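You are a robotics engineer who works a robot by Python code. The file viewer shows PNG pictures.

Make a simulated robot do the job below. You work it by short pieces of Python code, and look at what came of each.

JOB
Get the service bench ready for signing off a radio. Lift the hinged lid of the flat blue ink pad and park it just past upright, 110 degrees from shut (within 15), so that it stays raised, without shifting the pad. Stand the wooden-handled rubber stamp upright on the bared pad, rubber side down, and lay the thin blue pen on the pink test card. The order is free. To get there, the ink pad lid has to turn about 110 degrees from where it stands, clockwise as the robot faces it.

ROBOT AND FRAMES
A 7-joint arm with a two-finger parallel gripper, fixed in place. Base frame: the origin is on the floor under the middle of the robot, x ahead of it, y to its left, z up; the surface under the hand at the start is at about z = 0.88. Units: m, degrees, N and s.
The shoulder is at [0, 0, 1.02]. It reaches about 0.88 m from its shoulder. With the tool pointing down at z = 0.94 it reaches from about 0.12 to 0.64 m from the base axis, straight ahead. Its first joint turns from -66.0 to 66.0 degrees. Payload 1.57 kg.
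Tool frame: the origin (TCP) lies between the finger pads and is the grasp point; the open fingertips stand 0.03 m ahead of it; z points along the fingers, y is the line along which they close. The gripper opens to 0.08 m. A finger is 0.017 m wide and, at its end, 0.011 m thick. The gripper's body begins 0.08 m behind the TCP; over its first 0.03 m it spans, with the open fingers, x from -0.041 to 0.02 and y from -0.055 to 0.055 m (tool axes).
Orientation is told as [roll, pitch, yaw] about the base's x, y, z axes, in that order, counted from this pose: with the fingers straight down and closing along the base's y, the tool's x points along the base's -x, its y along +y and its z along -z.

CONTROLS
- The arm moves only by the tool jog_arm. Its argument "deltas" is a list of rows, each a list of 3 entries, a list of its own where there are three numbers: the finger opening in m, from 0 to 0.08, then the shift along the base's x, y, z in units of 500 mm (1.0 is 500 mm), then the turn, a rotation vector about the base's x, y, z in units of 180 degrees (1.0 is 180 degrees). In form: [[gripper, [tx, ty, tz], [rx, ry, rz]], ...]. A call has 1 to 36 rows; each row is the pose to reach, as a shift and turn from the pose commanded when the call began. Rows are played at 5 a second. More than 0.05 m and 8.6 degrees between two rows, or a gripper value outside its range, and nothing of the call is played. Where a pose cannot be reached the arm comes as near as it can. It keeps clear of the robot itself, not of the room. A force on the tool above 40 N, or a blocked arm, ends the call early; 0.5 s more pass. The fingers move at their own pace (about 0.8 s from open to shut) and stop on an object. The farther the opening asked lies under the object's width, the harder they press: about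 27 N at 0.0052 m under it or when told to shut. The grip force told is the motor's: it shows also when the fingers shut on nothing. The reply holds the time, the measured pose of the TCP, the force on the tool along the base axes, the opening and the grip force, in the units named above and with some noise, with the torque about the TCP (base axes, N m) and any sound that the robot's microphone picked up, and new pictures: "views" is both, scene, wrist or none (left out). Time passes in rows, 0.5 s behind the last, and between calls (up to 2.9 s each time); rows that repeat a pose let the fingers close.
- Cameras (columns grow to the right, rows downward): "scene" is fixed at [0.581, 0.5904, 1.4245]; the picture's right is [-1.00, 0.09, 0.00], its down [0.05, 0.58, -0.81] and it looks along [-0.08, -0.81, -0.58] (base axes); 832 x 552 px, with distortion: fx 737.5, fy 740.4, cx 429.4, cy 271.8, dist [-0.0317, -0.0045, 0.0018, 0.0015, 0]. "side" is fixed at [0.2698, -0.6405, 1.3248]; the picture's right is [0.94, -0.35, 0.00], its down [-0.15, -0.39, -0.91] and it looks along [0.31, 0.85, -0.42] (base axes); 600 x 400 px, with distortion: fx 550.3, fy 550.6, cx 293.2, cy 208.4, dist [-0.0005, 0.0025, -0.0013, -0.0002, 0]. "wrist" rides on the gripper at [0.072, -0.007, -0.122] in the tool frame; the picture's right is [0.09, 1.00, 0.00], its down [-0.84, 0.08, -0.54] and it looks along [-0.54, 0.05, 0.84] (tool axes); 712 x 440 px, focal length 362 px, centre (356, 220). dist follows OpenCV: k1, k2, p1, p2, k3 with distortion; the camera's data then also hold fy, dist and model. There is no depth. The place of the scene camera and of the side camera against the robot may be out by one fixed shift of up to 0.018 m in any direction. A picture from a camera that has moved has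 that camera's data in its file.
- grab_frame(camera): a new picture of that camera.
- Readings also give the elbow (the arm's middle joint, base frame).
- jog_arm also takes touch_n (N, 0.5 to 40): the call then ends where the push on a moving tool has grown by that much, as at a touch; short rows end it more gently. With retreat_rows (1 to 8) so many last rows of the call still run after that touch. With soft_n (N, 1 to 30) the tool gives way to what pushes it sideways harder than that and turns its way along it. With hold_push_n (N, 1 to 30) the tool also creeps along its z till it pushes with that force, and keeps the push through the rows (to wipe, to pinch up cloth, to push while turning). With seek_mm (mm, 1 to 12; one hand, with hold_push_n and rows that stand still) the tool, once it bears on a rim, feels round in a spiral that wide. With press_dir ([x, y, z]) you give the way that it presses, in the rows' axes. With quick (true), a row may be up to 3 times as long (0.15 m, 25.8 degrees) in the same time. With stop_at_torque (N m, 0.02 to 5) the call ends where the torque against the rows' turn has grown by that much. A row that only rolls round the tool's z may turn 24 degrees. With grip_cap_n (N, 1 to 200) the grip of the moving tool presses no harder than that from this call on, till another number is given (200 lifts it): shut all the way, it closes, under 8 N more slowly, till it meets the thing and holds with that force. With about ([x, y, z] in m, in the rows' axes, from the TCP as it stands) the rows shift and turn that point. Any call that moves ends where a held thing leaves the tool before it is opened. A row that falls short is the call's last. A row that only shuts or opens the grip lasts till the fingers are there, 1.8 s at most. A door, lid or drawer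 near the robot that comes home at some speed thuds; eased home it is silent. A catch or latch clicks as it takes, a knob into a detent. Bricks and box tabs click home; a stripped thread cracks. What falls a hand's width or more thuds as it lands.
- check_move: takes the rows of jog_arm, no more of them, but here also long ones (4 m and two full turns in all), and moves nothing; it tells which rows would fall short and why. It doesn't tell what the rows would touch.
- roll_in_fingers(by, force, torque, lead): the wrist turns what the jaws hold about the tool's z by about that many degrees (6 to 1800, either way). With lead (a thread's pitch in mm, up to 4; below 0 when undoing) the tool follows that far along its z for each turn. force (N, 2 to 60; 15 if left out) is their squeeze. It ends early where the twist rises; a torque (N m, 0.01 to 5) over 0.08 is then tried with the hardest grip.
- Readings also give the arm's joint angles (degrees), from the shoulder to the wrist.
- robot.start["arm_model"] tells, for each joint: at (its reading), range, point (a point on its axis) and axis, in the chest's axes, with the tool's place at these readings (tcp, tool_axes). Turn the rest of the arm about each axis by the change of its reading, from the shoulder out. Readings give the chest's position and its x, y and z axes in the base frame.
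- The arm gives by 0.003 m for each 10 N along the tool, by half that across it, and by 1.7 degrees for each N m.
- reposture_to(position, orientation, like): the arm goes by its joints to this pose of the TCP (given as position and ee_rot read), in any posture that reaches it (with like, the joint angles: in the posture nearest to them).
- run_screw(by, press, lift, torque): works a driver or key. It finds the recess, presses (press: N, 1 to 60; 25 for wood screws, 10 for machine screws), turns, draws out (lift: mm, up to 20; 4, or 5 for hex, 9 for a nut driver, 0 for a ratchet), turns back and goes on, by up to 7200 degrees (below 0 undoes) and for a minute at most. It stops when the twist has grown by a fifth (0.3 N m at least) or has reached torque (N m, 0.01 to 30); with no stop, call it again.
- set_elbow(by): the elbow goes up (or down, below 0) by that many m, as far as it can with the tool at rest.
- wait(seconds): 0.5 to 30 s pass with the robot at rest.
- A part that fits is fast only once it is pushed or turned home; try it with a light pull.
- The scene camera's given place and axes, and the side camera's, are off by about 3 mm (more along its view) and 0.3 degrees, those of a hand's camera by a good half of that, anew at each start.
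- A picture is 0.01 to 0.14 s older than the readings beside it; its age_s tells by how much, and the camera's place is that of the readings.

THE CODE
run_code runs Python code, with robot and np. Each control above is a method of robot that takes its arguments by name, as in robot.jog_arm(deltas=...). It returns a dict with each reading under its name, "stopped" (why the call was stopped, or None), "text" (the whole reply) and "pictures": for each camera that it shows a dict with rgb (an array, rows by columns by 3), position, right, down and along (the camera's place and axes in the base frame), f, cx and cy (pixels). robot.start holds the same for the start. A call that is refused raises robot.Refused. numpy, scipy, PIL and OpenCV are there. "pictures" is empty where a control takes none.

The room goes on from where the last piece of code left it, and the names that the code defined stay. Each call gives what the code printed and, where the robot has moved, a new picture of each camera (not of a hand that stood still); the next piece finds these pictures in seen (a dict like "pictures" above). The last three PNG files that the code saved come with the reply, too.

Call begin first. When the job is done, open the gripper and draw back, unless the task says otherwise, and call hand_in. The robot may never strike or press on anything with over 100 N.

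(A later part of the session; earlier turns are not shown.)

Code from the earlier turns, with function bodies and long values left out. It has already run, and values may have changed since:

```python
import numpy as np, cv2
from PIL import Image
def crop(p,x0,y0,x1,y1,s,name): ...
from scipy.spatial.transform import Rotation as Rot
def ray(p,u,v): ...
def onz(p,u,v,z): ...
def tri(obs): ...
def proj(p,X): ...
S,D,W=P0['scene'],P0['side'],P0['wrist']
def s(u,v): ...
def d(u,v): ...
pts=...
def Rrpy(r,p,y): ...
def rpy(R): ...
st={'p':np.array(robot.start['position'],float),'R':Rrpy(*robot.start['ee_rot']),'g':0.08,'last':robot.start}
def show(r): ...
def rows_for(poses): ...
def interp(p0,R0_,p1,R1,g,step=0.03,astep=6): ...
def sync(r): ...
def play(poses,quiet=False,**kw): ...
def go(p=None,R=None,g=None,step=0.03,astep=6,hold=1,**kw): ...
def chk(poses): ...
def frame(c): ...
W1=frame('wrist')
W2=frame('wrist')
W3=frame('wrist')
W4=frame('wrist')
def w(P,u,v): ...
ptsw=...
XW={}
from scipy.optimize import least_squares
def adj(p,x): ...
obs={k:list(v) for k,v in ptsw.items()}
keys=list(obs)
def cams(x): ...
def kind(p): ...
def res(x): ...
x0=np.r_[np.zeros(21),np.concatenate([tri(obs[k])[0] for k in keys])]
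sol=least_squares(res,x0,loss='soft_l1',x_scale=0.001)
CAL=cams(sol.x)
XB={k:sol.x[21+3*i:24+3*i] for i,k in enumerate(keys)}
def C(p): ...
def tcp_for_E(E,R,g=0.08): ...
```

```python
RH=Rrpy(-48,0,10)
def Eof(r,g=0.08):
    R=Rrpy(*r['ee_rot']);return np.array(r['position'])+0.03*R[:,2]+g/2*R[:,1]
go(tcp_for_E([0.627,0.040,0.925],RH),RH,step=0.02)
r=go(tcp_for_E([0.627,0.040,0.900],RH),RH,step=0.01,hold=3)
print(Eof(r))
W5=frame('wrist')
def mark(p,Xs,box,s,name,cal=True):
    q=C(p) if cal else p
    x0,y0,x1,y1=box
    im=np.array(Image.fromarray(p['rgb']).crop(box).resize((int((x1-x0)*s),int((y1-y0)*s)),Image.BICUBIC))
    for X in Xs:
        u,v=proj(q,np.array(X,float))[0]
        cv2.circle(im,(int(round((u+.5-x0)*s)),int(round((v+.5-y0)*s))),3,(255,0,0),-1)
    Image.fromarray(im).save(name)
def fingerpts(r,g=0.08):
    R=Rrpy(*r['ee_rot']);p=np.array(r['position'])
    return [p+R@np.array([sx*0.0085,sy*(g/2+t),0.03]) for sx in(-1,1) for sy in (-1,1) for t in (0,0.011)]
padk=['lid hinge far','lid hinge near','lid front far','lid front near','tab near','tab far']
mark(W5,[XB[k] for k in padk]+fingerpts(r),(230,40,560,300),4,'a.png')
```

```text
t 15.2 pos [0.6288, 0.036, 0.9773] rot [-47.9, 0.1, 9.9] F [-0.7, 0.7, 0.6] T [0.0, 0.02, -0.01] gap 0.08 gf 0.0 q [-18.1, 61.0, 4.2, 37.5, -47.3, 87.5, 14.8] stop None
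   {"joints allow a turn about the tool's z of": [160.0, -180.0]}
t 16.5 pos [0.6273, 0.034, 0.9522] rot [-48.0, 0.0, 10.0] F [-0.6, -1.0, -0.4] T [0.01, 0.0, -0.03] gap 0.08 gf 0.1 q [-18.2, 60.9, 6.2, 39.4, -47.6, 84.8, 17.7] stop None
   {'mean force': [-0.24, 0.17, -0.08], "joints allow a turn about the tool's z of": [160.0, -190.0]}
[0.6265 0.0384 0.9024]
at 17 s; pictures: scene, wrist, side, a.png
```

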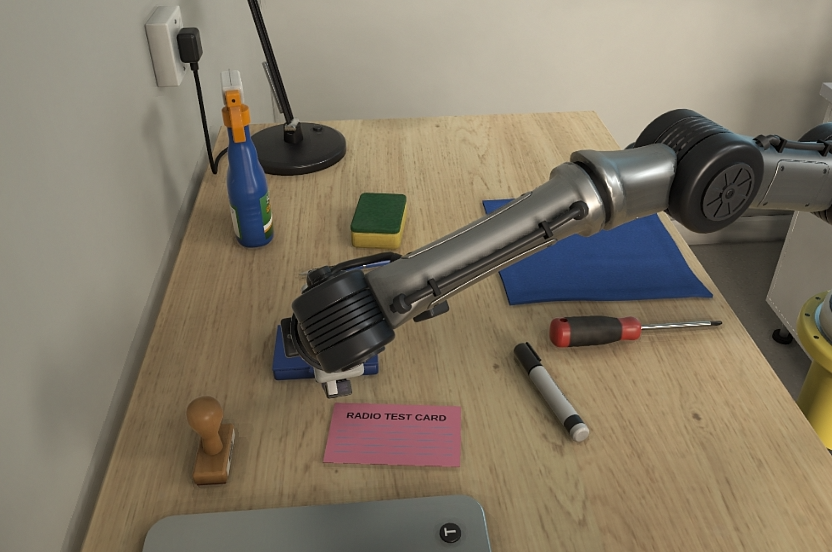

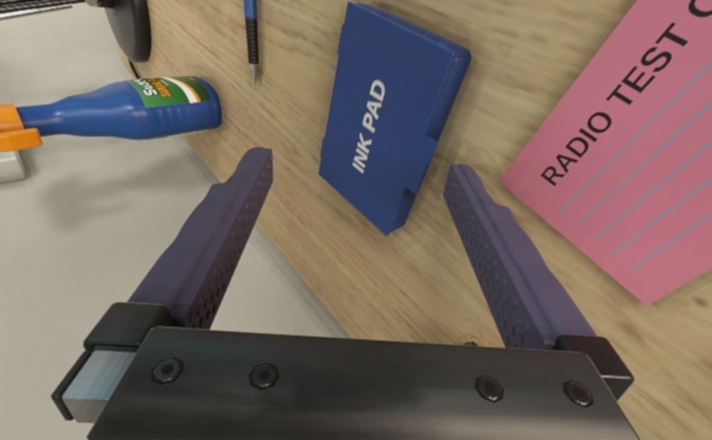

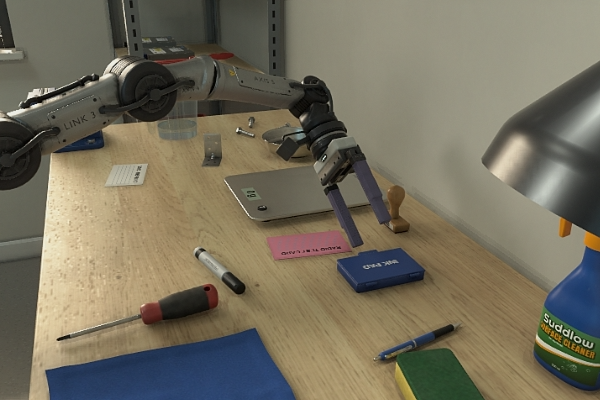

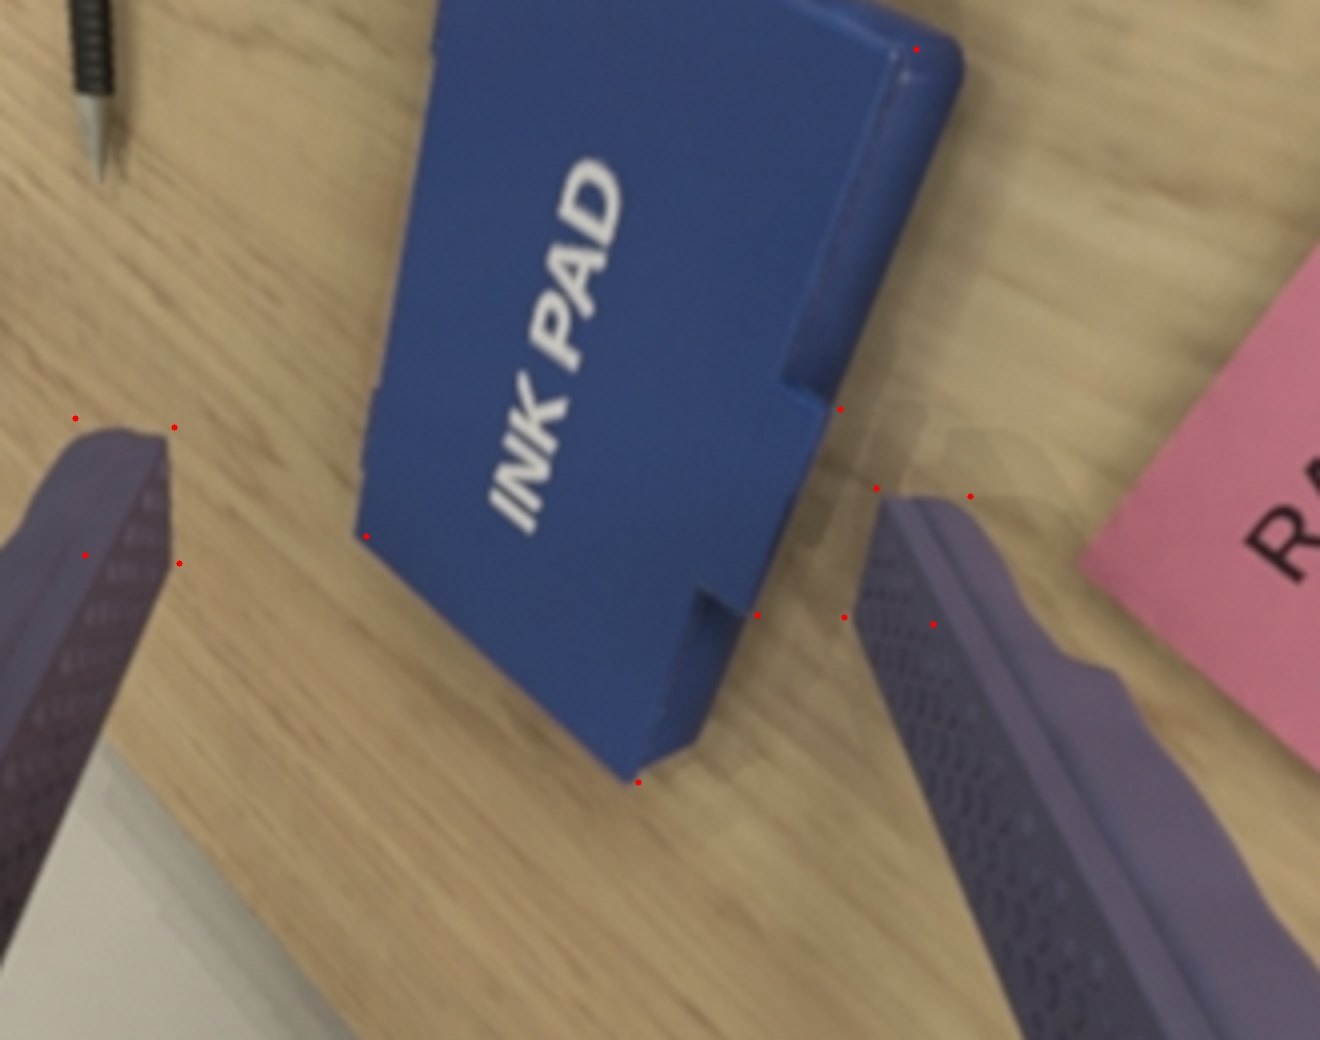

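```python
print(Eof(robot.wait(seconds=0.5)))
r=go(tcp_for_E([0.627,0.040,0.882],RH),RH,step=0.001,hold=0,touch_n=2.0)
print(Eof(r))
r=robot.wait(seconds=1);show(r);print(Eof(r))
W6=frame('wrist')
mark(W6,[XB[k] for k in padk]+fingerpts(r),(330,40,560,260),5,'a.png')
```

```text
[0.6265 0.0384 0.9025]
!! stopped/short stopped in row 17: the force on the tool changed by as much as was asked; the commanded pose now lies on the row's line, as far along as the tool got err 0.005277966185412596
clock: 20.9
position: [0.6271, 0.035, 0.937]
ee_rot: [-48.0, 0.0, 10.0]
wrist_force: [0.2, 1.0, 0.6]
ft_torque: [-0.01, 0.02, -0.03]
finger_gap: 0.0799
grip_force: 0.0
joint angles: [-18.2, 61.9, 6.7, 39.2, -47.7, 84.0, 18.6]
elbow: [0.3288, 0.1079, 1.148]
joints allow a turn about the tool's z of: [160.0, -190.0]
chest position: [-0.0003, 0.0003, 1.0202]
chest axes: [[1.0, 0.0, 0.0], [0.0, 1.0, 0.0], [0.0, 0.0, 1.0]]
stopped in row 17: the force on the tool changed by as much as was asked; the commanded pose now lies on the row's line, as far along as the tool got
t 20.9 pos [0.6271, 0.035, 0.937] rot [-48.0, 0.0, 10.0] F [0.2, 1.0, 0.6] T [-0.01, 0.02, -0.03] gap 0.0799 gf 0.0 q [-18.2, 61.9, 6.7, 39.2, -47.7, 84.0, 18.6] stop stopped in row 17: the force on the tool changed by as much as was asked; the commanded pose now lies on the row's line, as far along as the tool got
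   {"joints allow a turn about the tool's z of": [160.0, -190.0], 'stopped in row 17': "the force on the tool changed by as much as was asked; the commanded pose now lies on the row's line, as far along as the tool got"}
[0.6263 0.0394 0.8872]
t 21.9 pos [0.6271, 0.035, 0.9371] rot [-48.0, 0.0, 10.0] F [0.7, 0.2, 0.9] T [-0.03, -0.01, 0.01] gap 0.0799 gf 0.1 q [-18.2, 61.9, 6.8, 39.3, -47.7, 84.0, 18.6] stop None
   {'mean force': [0.01, -0.32, 0.43]}
[0.6263 0.0394 0.8873]
at 22 s; pictures: scene, wrist, side, a.png
```

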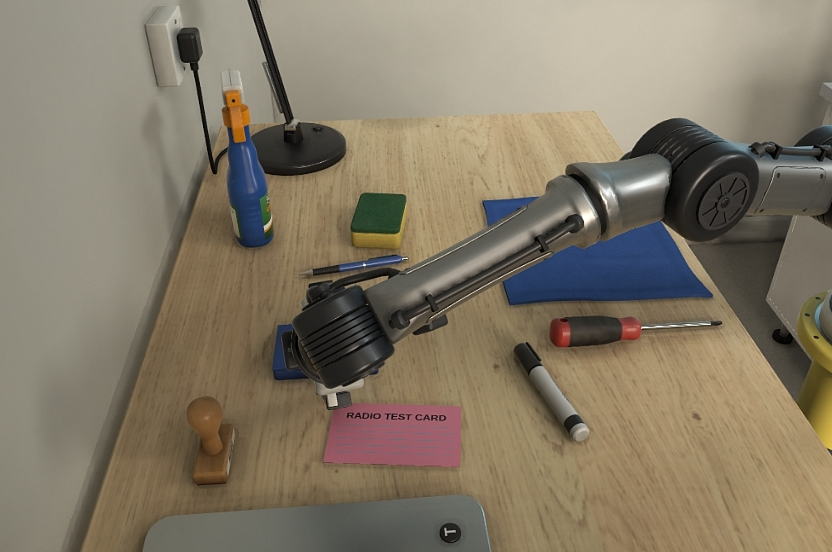

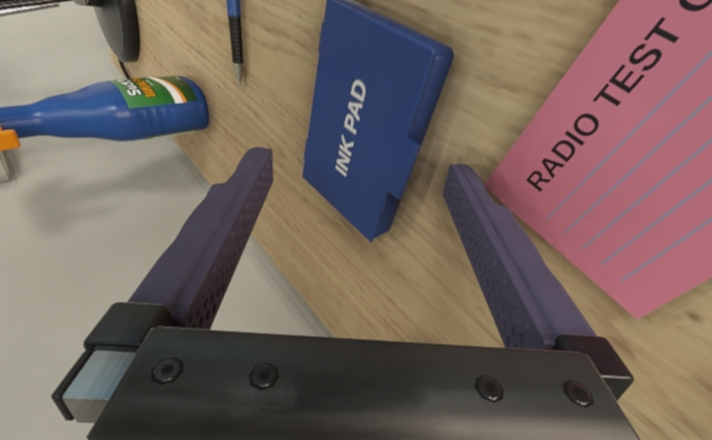

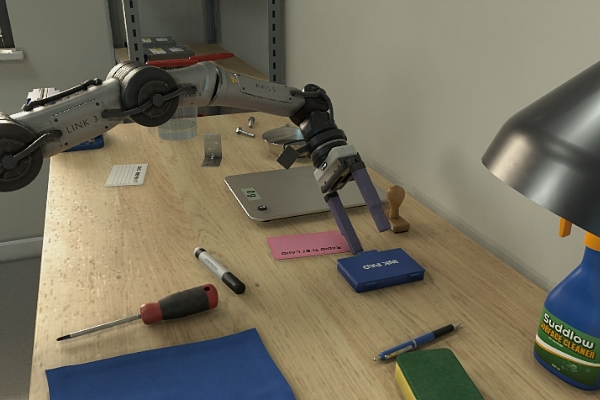

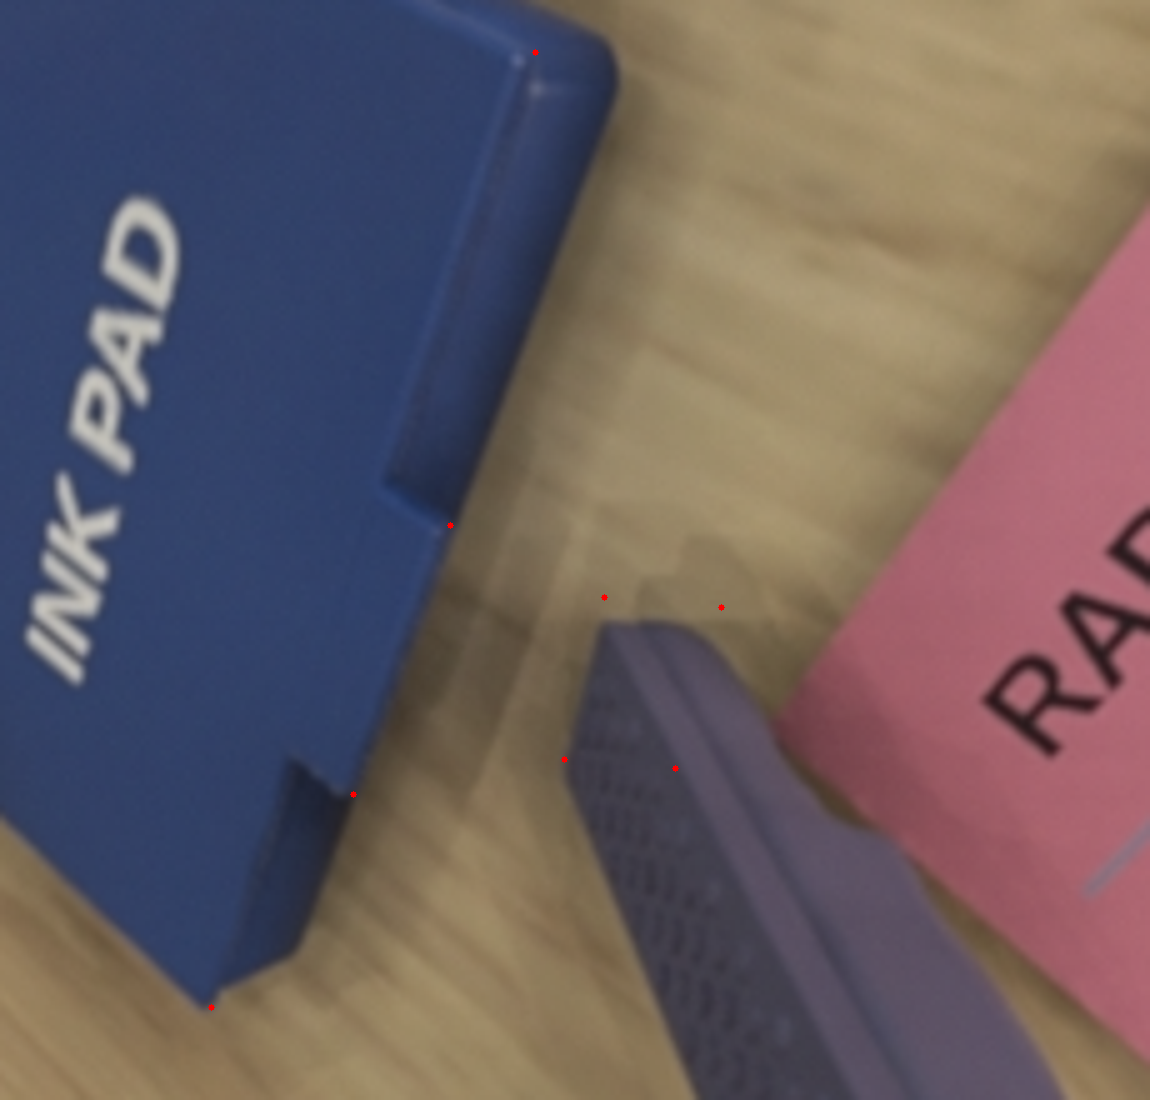

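```python
r=go(tcp_for_E([0.628,0.0394,0.8885],RH),RH,step=0.001,hold=2);print(Eof(r))
r=go(tcp_for_E([0.628,0.028,0.8885],RH),RH,step=0.002,hold=3,touch_n=2.0);print(Eof(r))
W7=frame('wrist')
mark(W7,[XB[k] for k in padk]+fingerpts(r),(330,40,560,260),5,'a.png')
```

```text
t 23.0 pos [0.6289, 0.0356, 0.9397] rot [-48.0, 0.0, 10.0] F [-0.8, 0.8, -0.1] T [0.01, 0.02, 0.03] gap 0.08 gf 0.0 q [-18.2, 62.1, 6.5, 38.8, -47.7, 84.2, 18.3] stop None
   {'mean force': [-0.24, 0.46, -0.08], "joints allow a turn about the tool's z of": [160.0, -190.0]}
[0.6281 0.04   0.8899]
t 25.0 pos [0.6295, 0.0237, 0.9386] rot [-48.0, 0.0, 10.0] F [1.4, 0.7, 0.3] T [0.01, -0.03, 0.01] gap 0.08 gf 0.1 q [-17.2, 61.1, 7.2, 40.1, -48.0, 82.9, 18.4] stop None
   {'mean force': [-0.22, 0.3, -0.59], "joints allow a turn about the tool's z of": [160.0, -190.0]}
[0.6287 0.0281 0.8888]
at 25 s; pictures: scene, wrist, side, a.png
```

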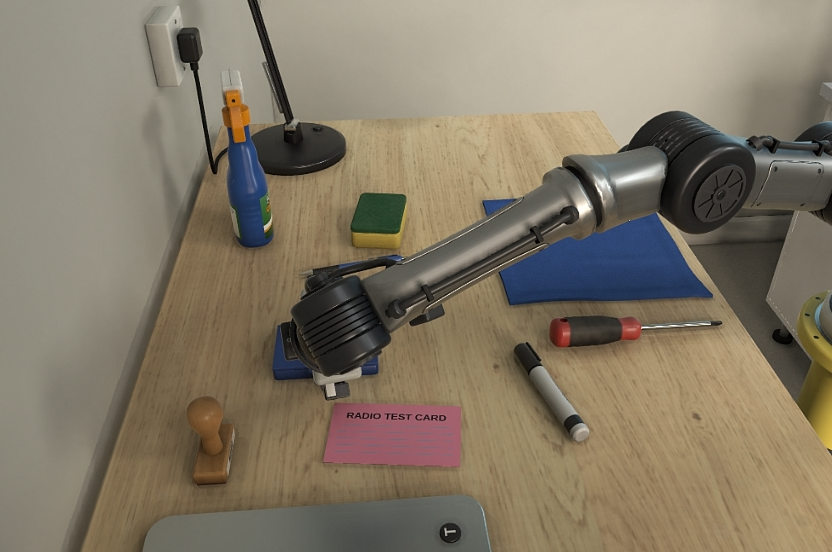

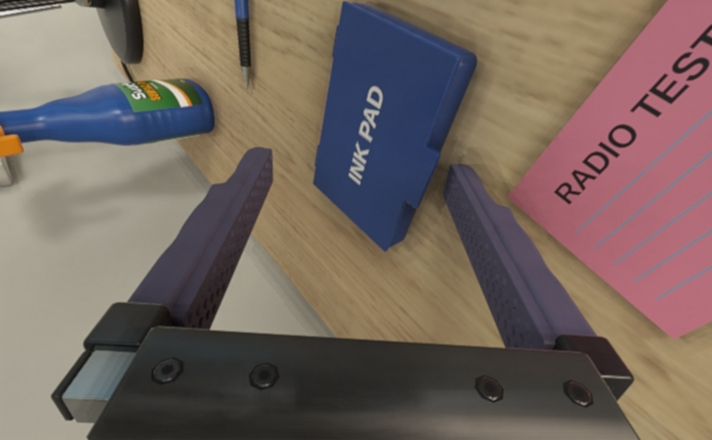

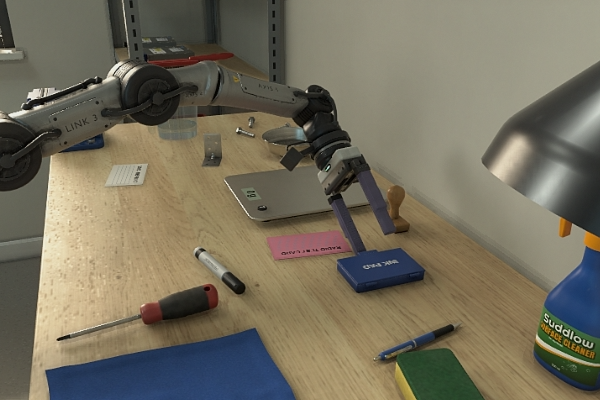

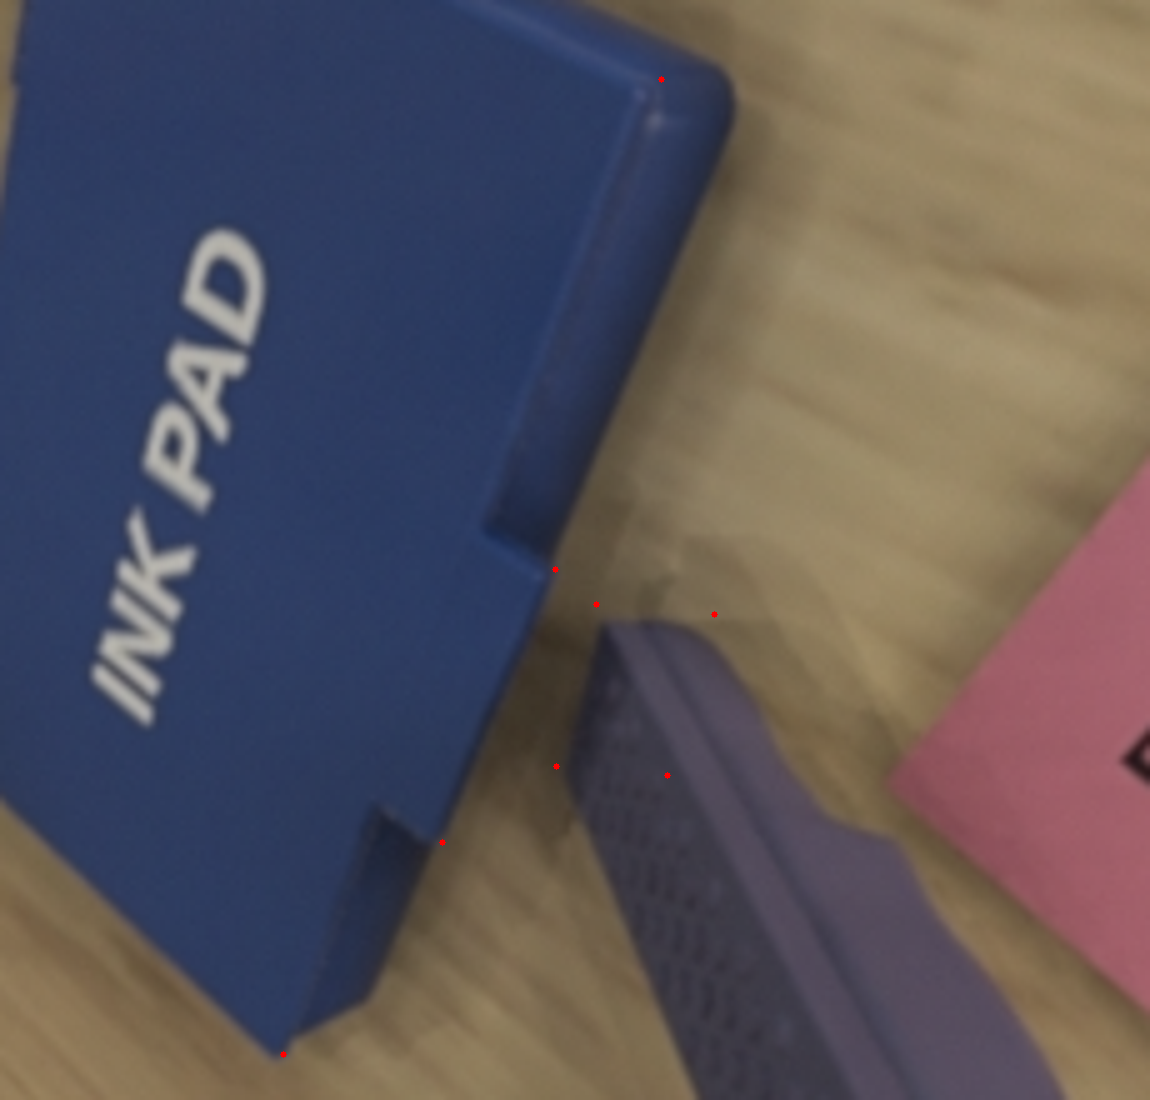

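```python
r=go(tcp_for_E([0.628,0.0200,0.8883],RH),RH,step=0.001,hold=3,touch_n=2.0);print(Eof(r))
W8=frame('wrist')
mark(W8,[XB[k] for k in padk]+fingerpts(r),(330,40,560,260),5,'a.png')
D8=frame('side')
mark(D8,[XB[k] for k in padk]+fingerpts(r),(320,215,440,305),9,'b.png')
```

```text
t 27.6 pos [0.6287, 0.0169, 0.9381] rot [-48.0, 0.0, 10.0] F [0.3, 0.1, -0.3] T [0.01, 0.0, 0.0] gap 0.08 gf 0.1 q [-16.5, 60.0, 7.8, 41.3, -48.2, 81.9, 18.5] stop None
   {'mean force': [-0.18, 0.22, 0.06], "joints allow a turn about the tool's z of": [160.0, -190.0]}
[0.6279 0.0213 0.8883]
at 28 s; pictures: scene, wrist, side, a.png, b.png
```

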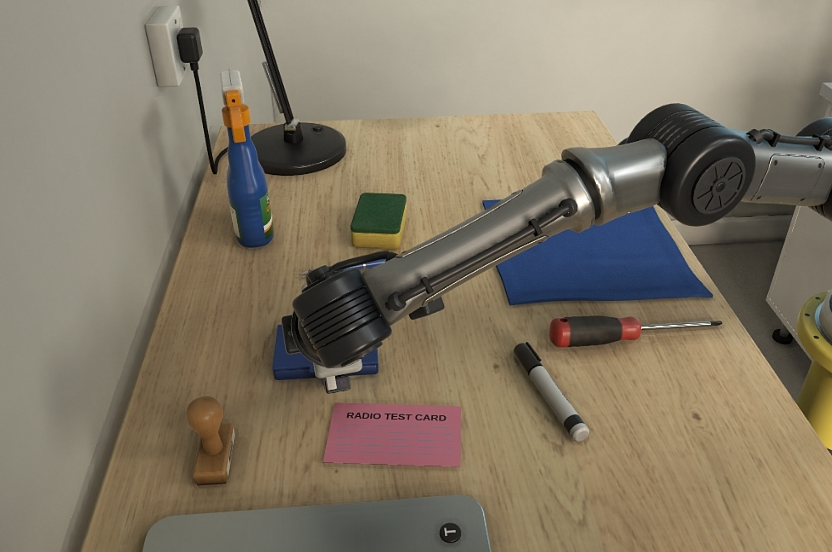

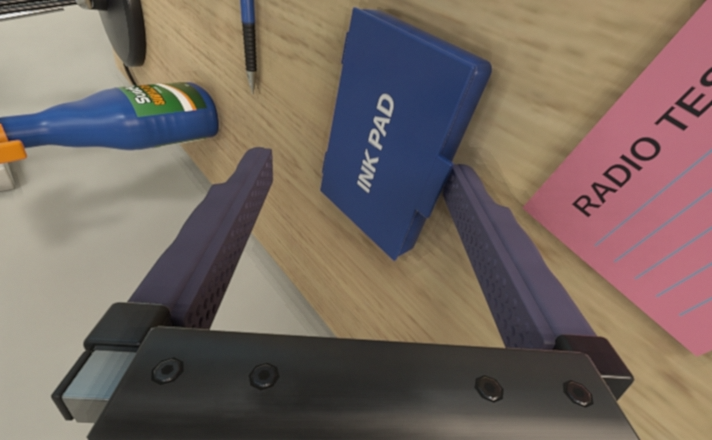

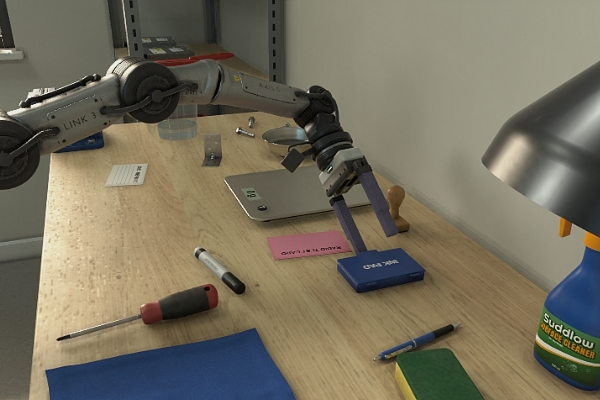

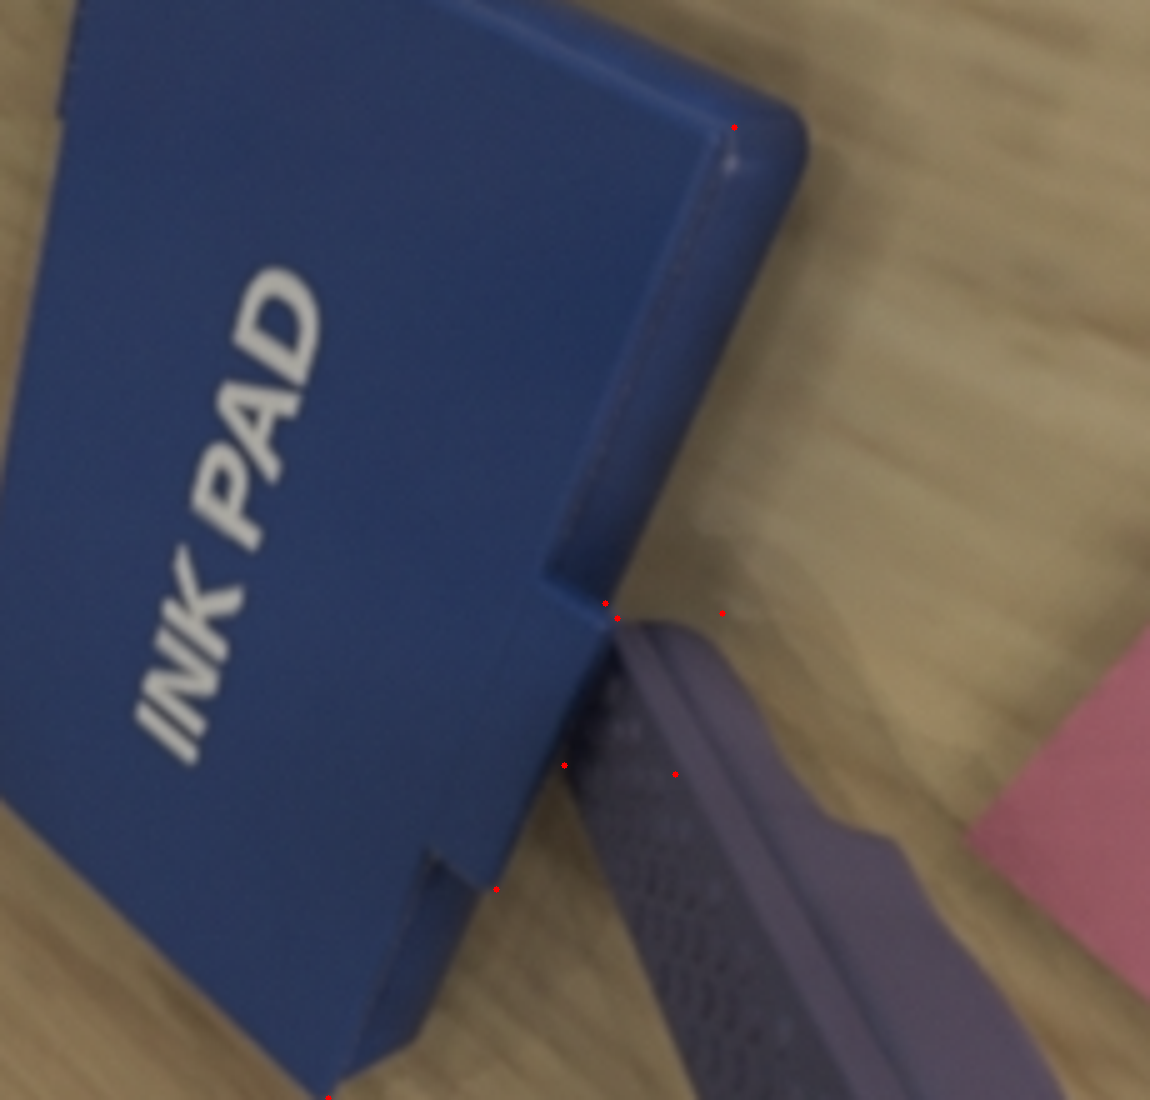

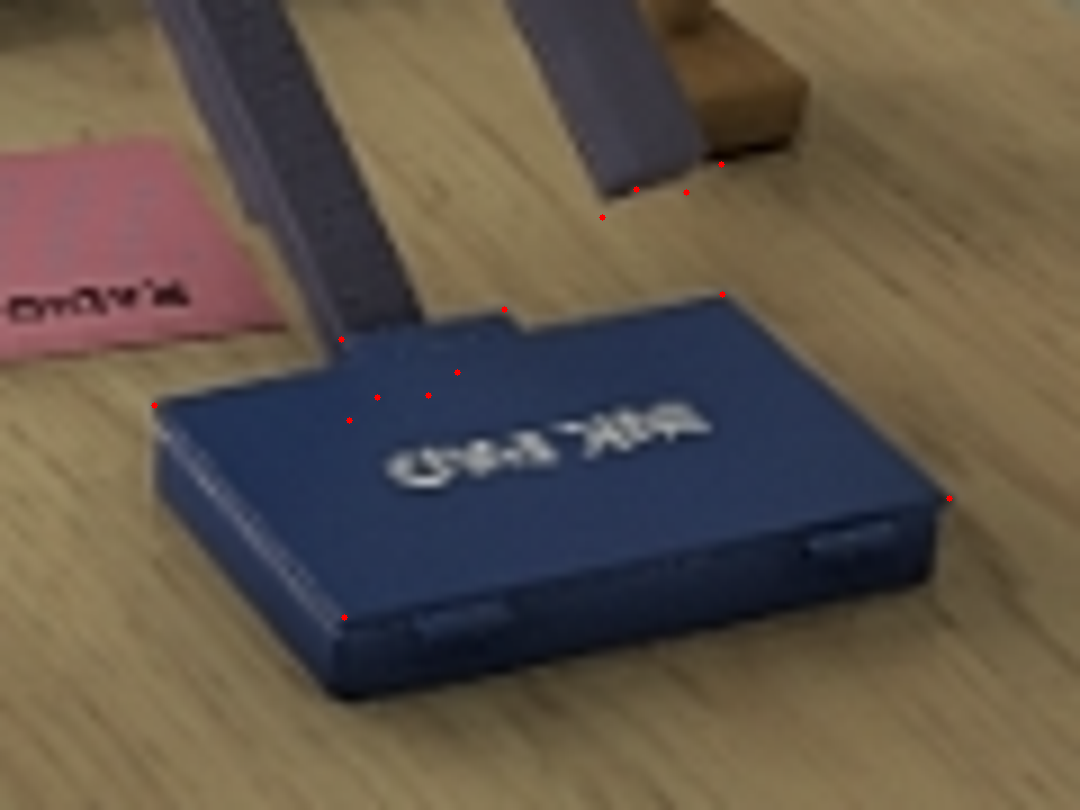

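```python
r=go(tcp_for_E([0.629,0.0188,0.8885],RH),RH,step=0.001,hold=2);print(Eof(r))
Hy,Hz,RL=-0.0555,0.894,0.0805
def Epath(th,deep=0.0):
    t=np.radians(th)
    T=np.array([0.629,Hy+RL*np.cos(t),Hz+RL*np.sin(t)])
    return T+np.array([0,-0.0060,-0.0045])+deep*np.array([0,-np.sin(np.radians(48)),-np.cos(np.radians(48))])
ps=[(tcp_for_E(Epath(th),RH),RH,0.08) for th in np.arange(0,12.1,1)]
r=play(ps+[ps[-1]]*2,touch_n=3.0);print(Eof(r))
W9=frame('wrist')
mark(W9,[XB[k] for k in padk],(280,0,560,280),4,'a.png')
D9=frame('side')
mark(D9,[XB[k] for k in padk],(320,215,440,305),9,'b.png')
```

```text
t 28.5 pos [0.63, 0.0161, 0.9396] rot [-48.0, 0.0, 10.0] F [0.1, 0.5, -0.8] T [-0.03, -0.03, -0.01] gap 0.08 gf 0.1 q [-16.4, 60.5, 7.5, 40.7, -48.2, 82.1, 18.1] stop None
   {'mean force': [0.62, -0.08, -0.03], "joints allow a turn about the tool's z of": [160.0, -190.0]}
[0.6292 0.0205 0.8898]
t 31.7 pos [0.6303, 0.013, 0.9563] rot [-48.0, 0.0, 10.0] F [0.1, -0.8, 0.5] T [-0.02, -0.01, -0.01] gap 0.08 gf 0.1 q [-16.3, 59.6, 6.8, 40.6, -48.1, 83.2, 16.7] stop None
   {'mean force': [0.12, -0.12, -0.09], "joints allow a turn about the tool's z of": [160.0, -190.0]}
[0.6295 0.0174 0.9065]
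at 32 s; pictures: scene, wrist, side, a.png, b.png
```

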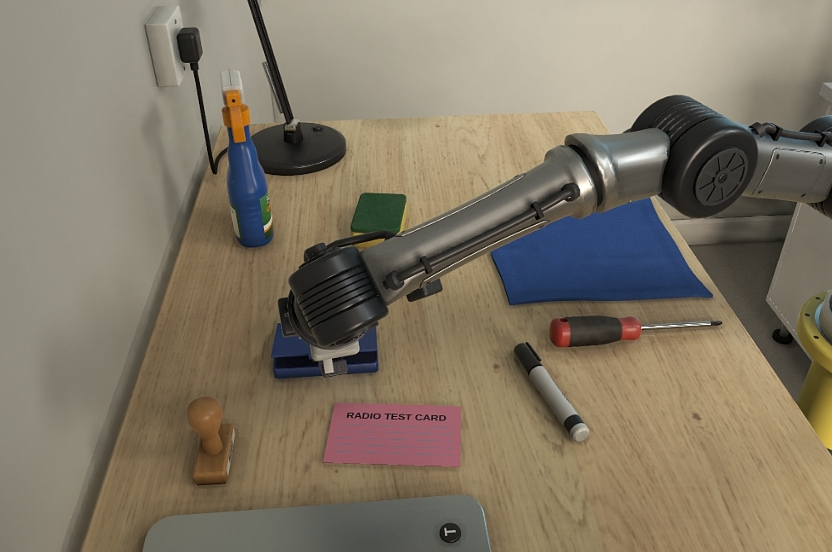

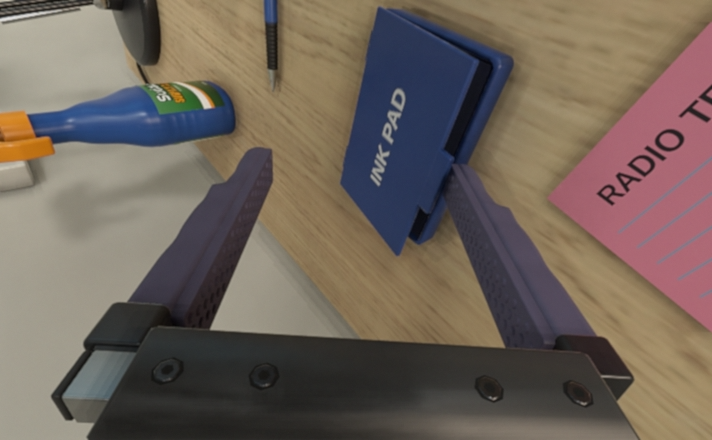

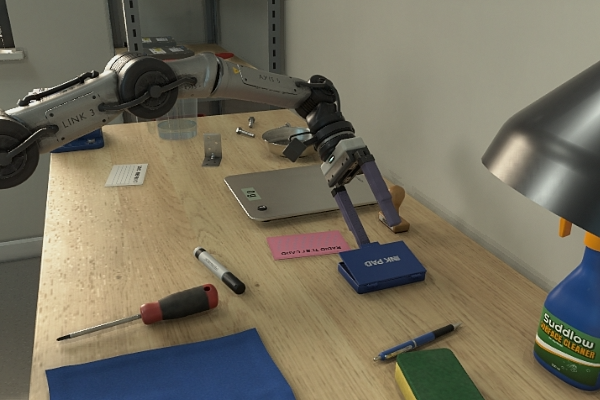

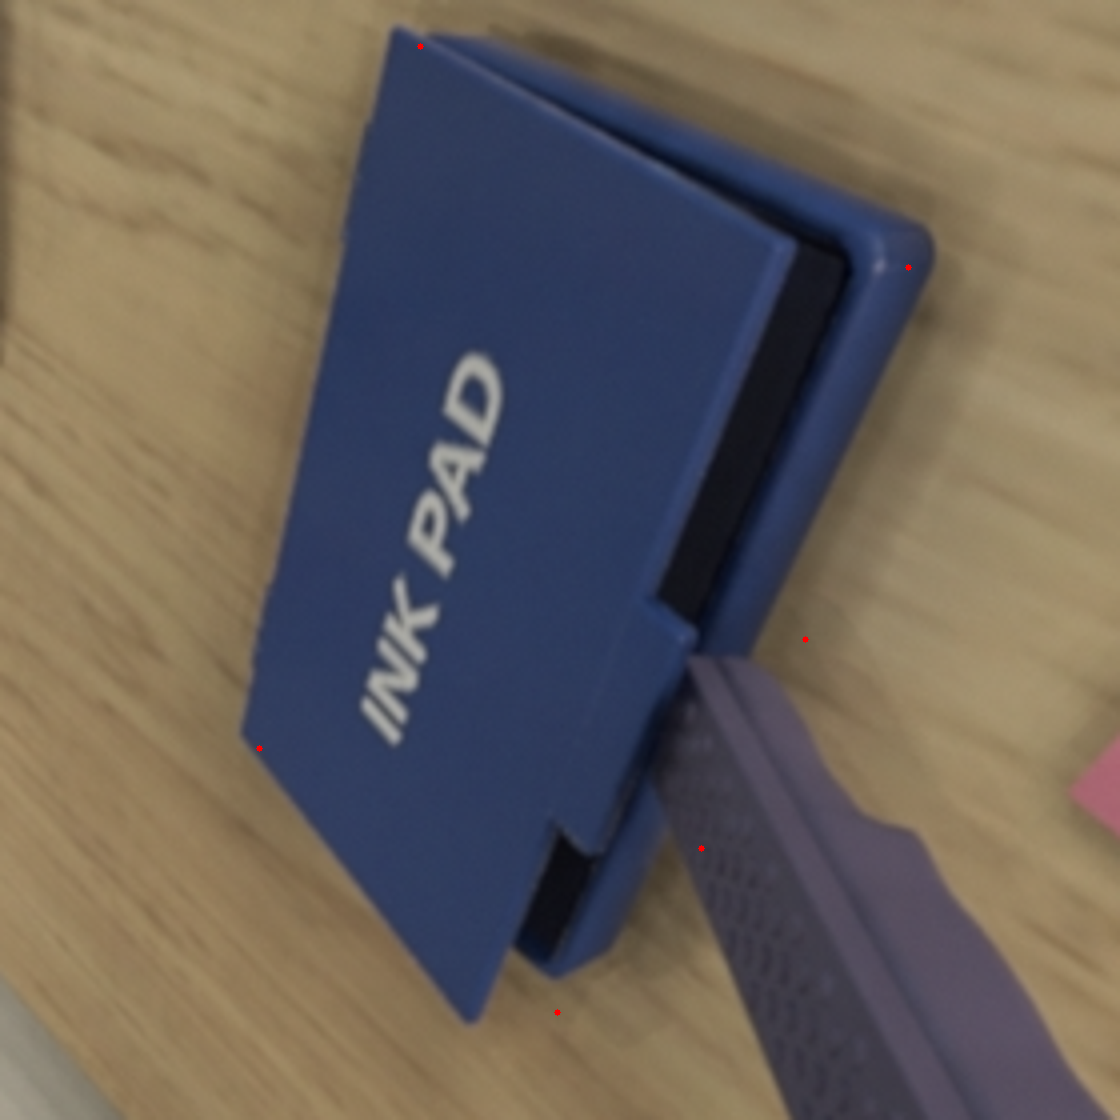

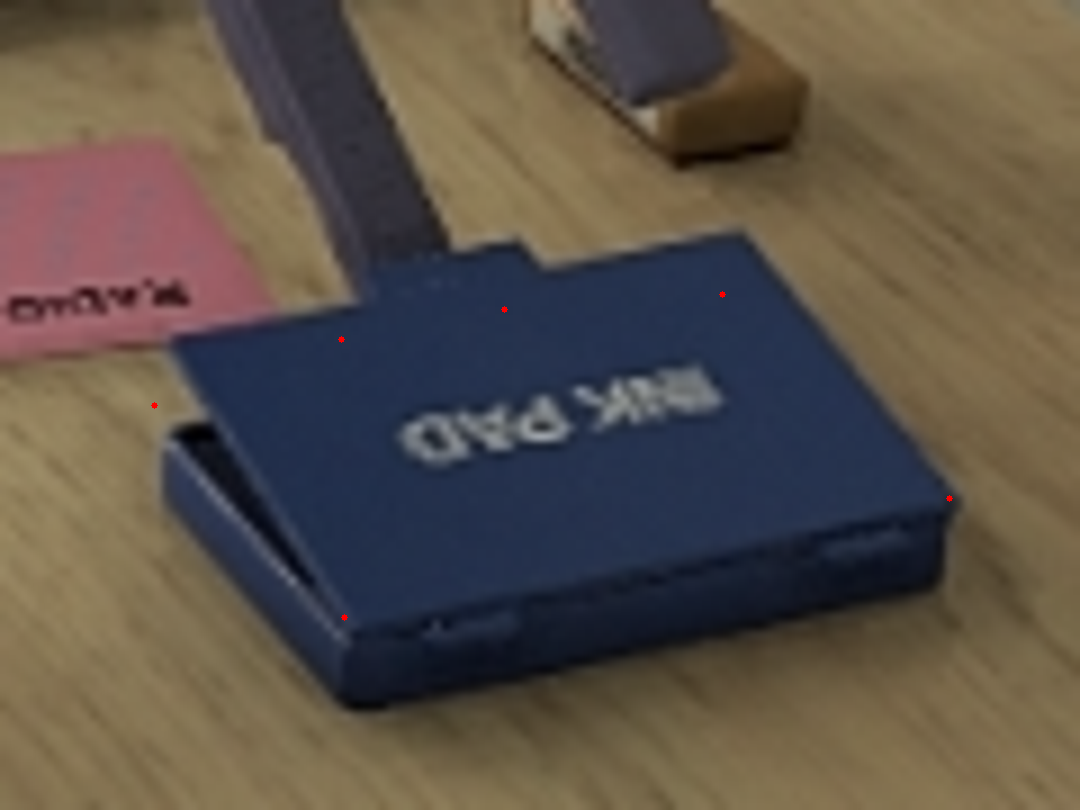

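```python
def cp(P,box0,s,u,v): return (C(P),box0[0]+(u+.5)/s-.5,box0[1]+(v+.5)/s-.5)
w9={'lid hinge near':(397,27),'lid hinge far':(240,735),'lid front near':(790,243),'lid front far':(472,1025),'tab near':(692,635),'tab far':(595,855)}
d9={'lid hinge near':(352,632),'lid hinge far':(962,503),'lid front near':(168,338),'lid front far':(745,232),'tab near':(368,267),'tab far':(520,240)}
w8={'lid hinge far':None,'lid front near':(720,133),'lid front far':(325,1100),'tab near':(610,625),'tab far':(485,890)}
d8={'lid hinge near':(344,620),'lid hinge far':(950,497),'lid front near':(153,405),'lid front far':(724,294),'tab near':(342,338),'tab far':(506,310)}
for k in w9:
    X,e=tri([cp(W9,(280,0),4,*w9[k]),cp(D9,(320,215),9,*d9[k])]);print(k,X,e,XB[k])
    if w8.get(k): print('   before',*tri([cp(W8,(330,40),5,*w8[k]),cp(D8,(320,215),9,*d8[k])]))
S9=frame('scene')
def pair(a,b,box,s,name):
    x0,y0,x1,y1=box
    f=lambda p:np.array(Image.fromarray(p['rgb']).crop(box).resize((int((x1-x0)*s),int((y1-y0)*s)),Image.BICUBIC))
    Image.fromarray(np.vstack([f(a),f(b)])).save(name)
pair(S,S9,(260,335,395,390),9,'a.png')
def edge_y(P,cols,r0,r1):
    im=P['rgb'].astype(float);b=im[...,0]-im[...,2]
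    out=[]
    for c in cols:
        v=b[r0:r1,c-2:c+3].mean(1);th=(v[:3].mean()+v[-3:].mean())/2
        i=np.where(v>th)[0][0];out.append(r0+i-1+(th-v[i-1])/(v[i]-v[i-1]))
    return np.array(out)
def pad_front(P):
    cols=[285,295,360,370];v=edge_y(P,cols,368,388)
    return np.array([onz(C(P),c,vv,0.881)[1] for c,vv in zip(cols,v)])
print(pad_front(S),pad_front(S9))
```

```text
lid hinge near [ 0.5762 -0.0572  0.897 ] [0. 0.] [ 0.577  -0.0527  0.897 ]
lid hinge far [ 0.685  -0.0573  0.8975] [0.0001 0.0001] [ 0.6852 -0.0534  0.8964]
lid front near [0.576  0.0128 0.9117] [0.0004 0.0004] [0.5767 0.0178 0.8965]
   before [0.5769 0.0173 0.8968] [0.0005 0.0005]
lid front far [0.6847 0.0128 0.9114] [0.0004 0.0004] [0.6846 0.0175 0.8973]
   before [0.685  0.0174 0.8973] [0.0001 0.0001]
tab near [0.6154 0.0202 0.9132] [0.0014 0.0014] [0.6151 0.0258 0.8973]
   before [0.6157 0.0257 0.8975] [0.0002 0.0002]
tab far [0.6455 0.0207 0.9133] [0.0002 0.0002] [0.6464 0.0258 0.8972]
   before [0.6467 0.0251 0.8975] [0.0003 0.0003]
[0.0182 0.0185 0.0188 0.0188] [0.0165 0.0164 0.016  0.016 ]
at 32 s; pictures: a.png
```

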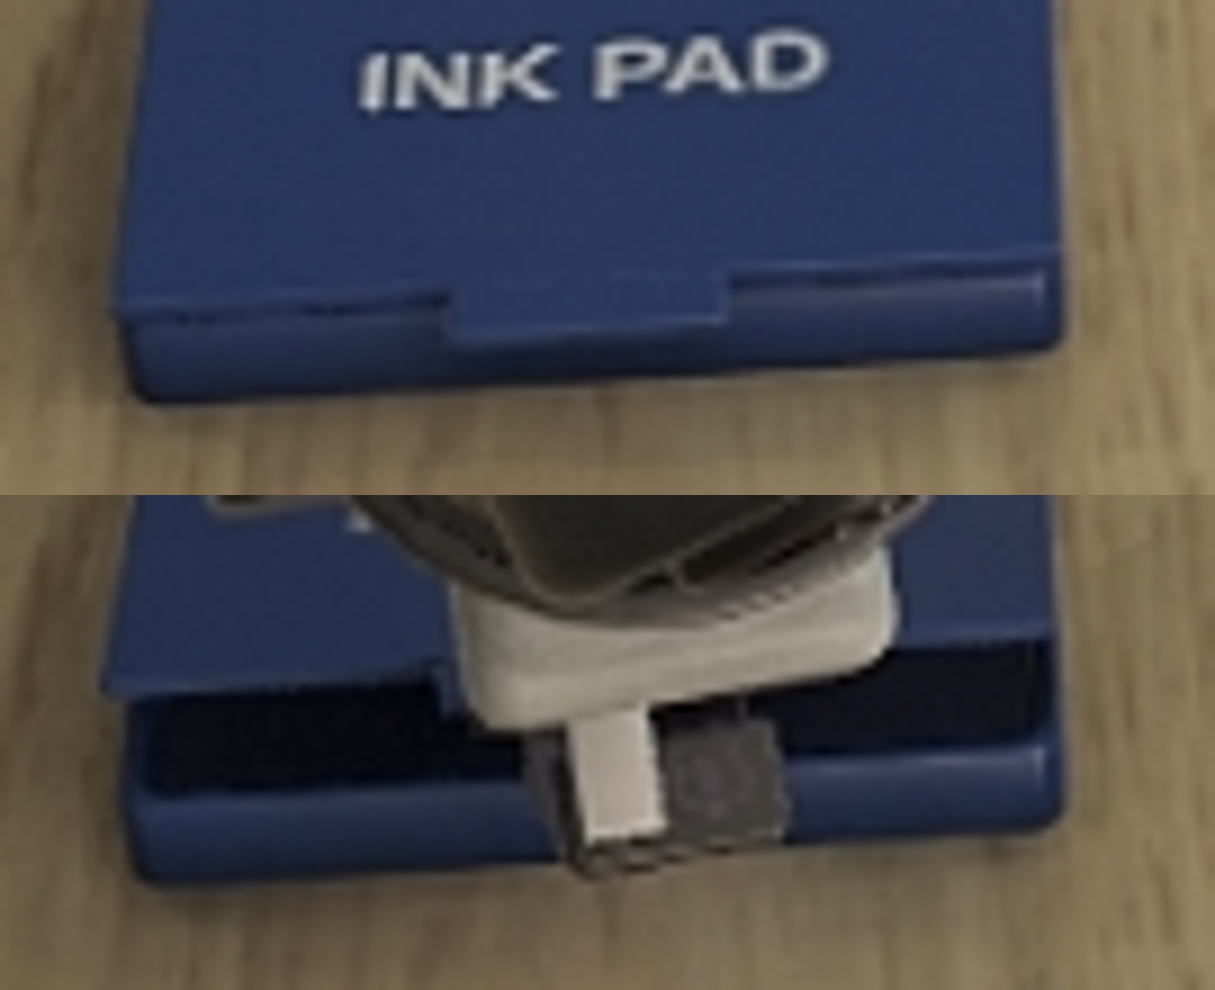

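```python
Hy,Hz,RL=-0.0578,0.8945,0.0807
Ecmd=st['p']+0.03*RH[:,2]+0.04*RH[:,1]
def Tp(th,R=RL):
    t=np.radians(th);return np.array([0.629,Hy+R*np.cos(t),Hz+R*np.sin(t)])
off=Ecmd-Tp(11.8);print(Ecmd,off)
ps=[(tcp_for_E(Tp(th)+off,RH),RH,0.08) for th in np.arange(13,42.1,1.45)]
chk(ps)
r=play(ps+[ps[-1]]*2,touch_n=3.0);print(Eof(r))
W10=frame('wrist');D10=frame('side');S10=frame('scene')
mark(W10,[],(280,0,600,320),3.5,'a.png')
mark(D10,[XB[k] for k in padk],(320,200,440,305),9,'b.png')
print(pad_front(S10))
```

```text
[0.629  0.0172 0.9062] [ 0.     -0.004  -0.0048]
every row is in reach
t 36.5 pos [0.6305, -0.0049, 0.9951] rot [-48.0, 0.0, 10.0] F [-0.1, 0.3, 0.2] T [-0.01, 0.02, -0.02] gap 0.08 gf 0.0 q [-14.6, 56.9, 5.5, 40.9, -48.1, 84.4, 12.9] stop None
   {'mean force': [0.09, -0.08, -0.06], "joints allow a turn about the tool's z of": [160.0, -180.0]}
[ 0.6297 -0.0005  0.9453]
[0.0139 0.0136 0.0127 0.0131]
at 37 s; pictures: scene, wrist, side, a.png, b.png
```

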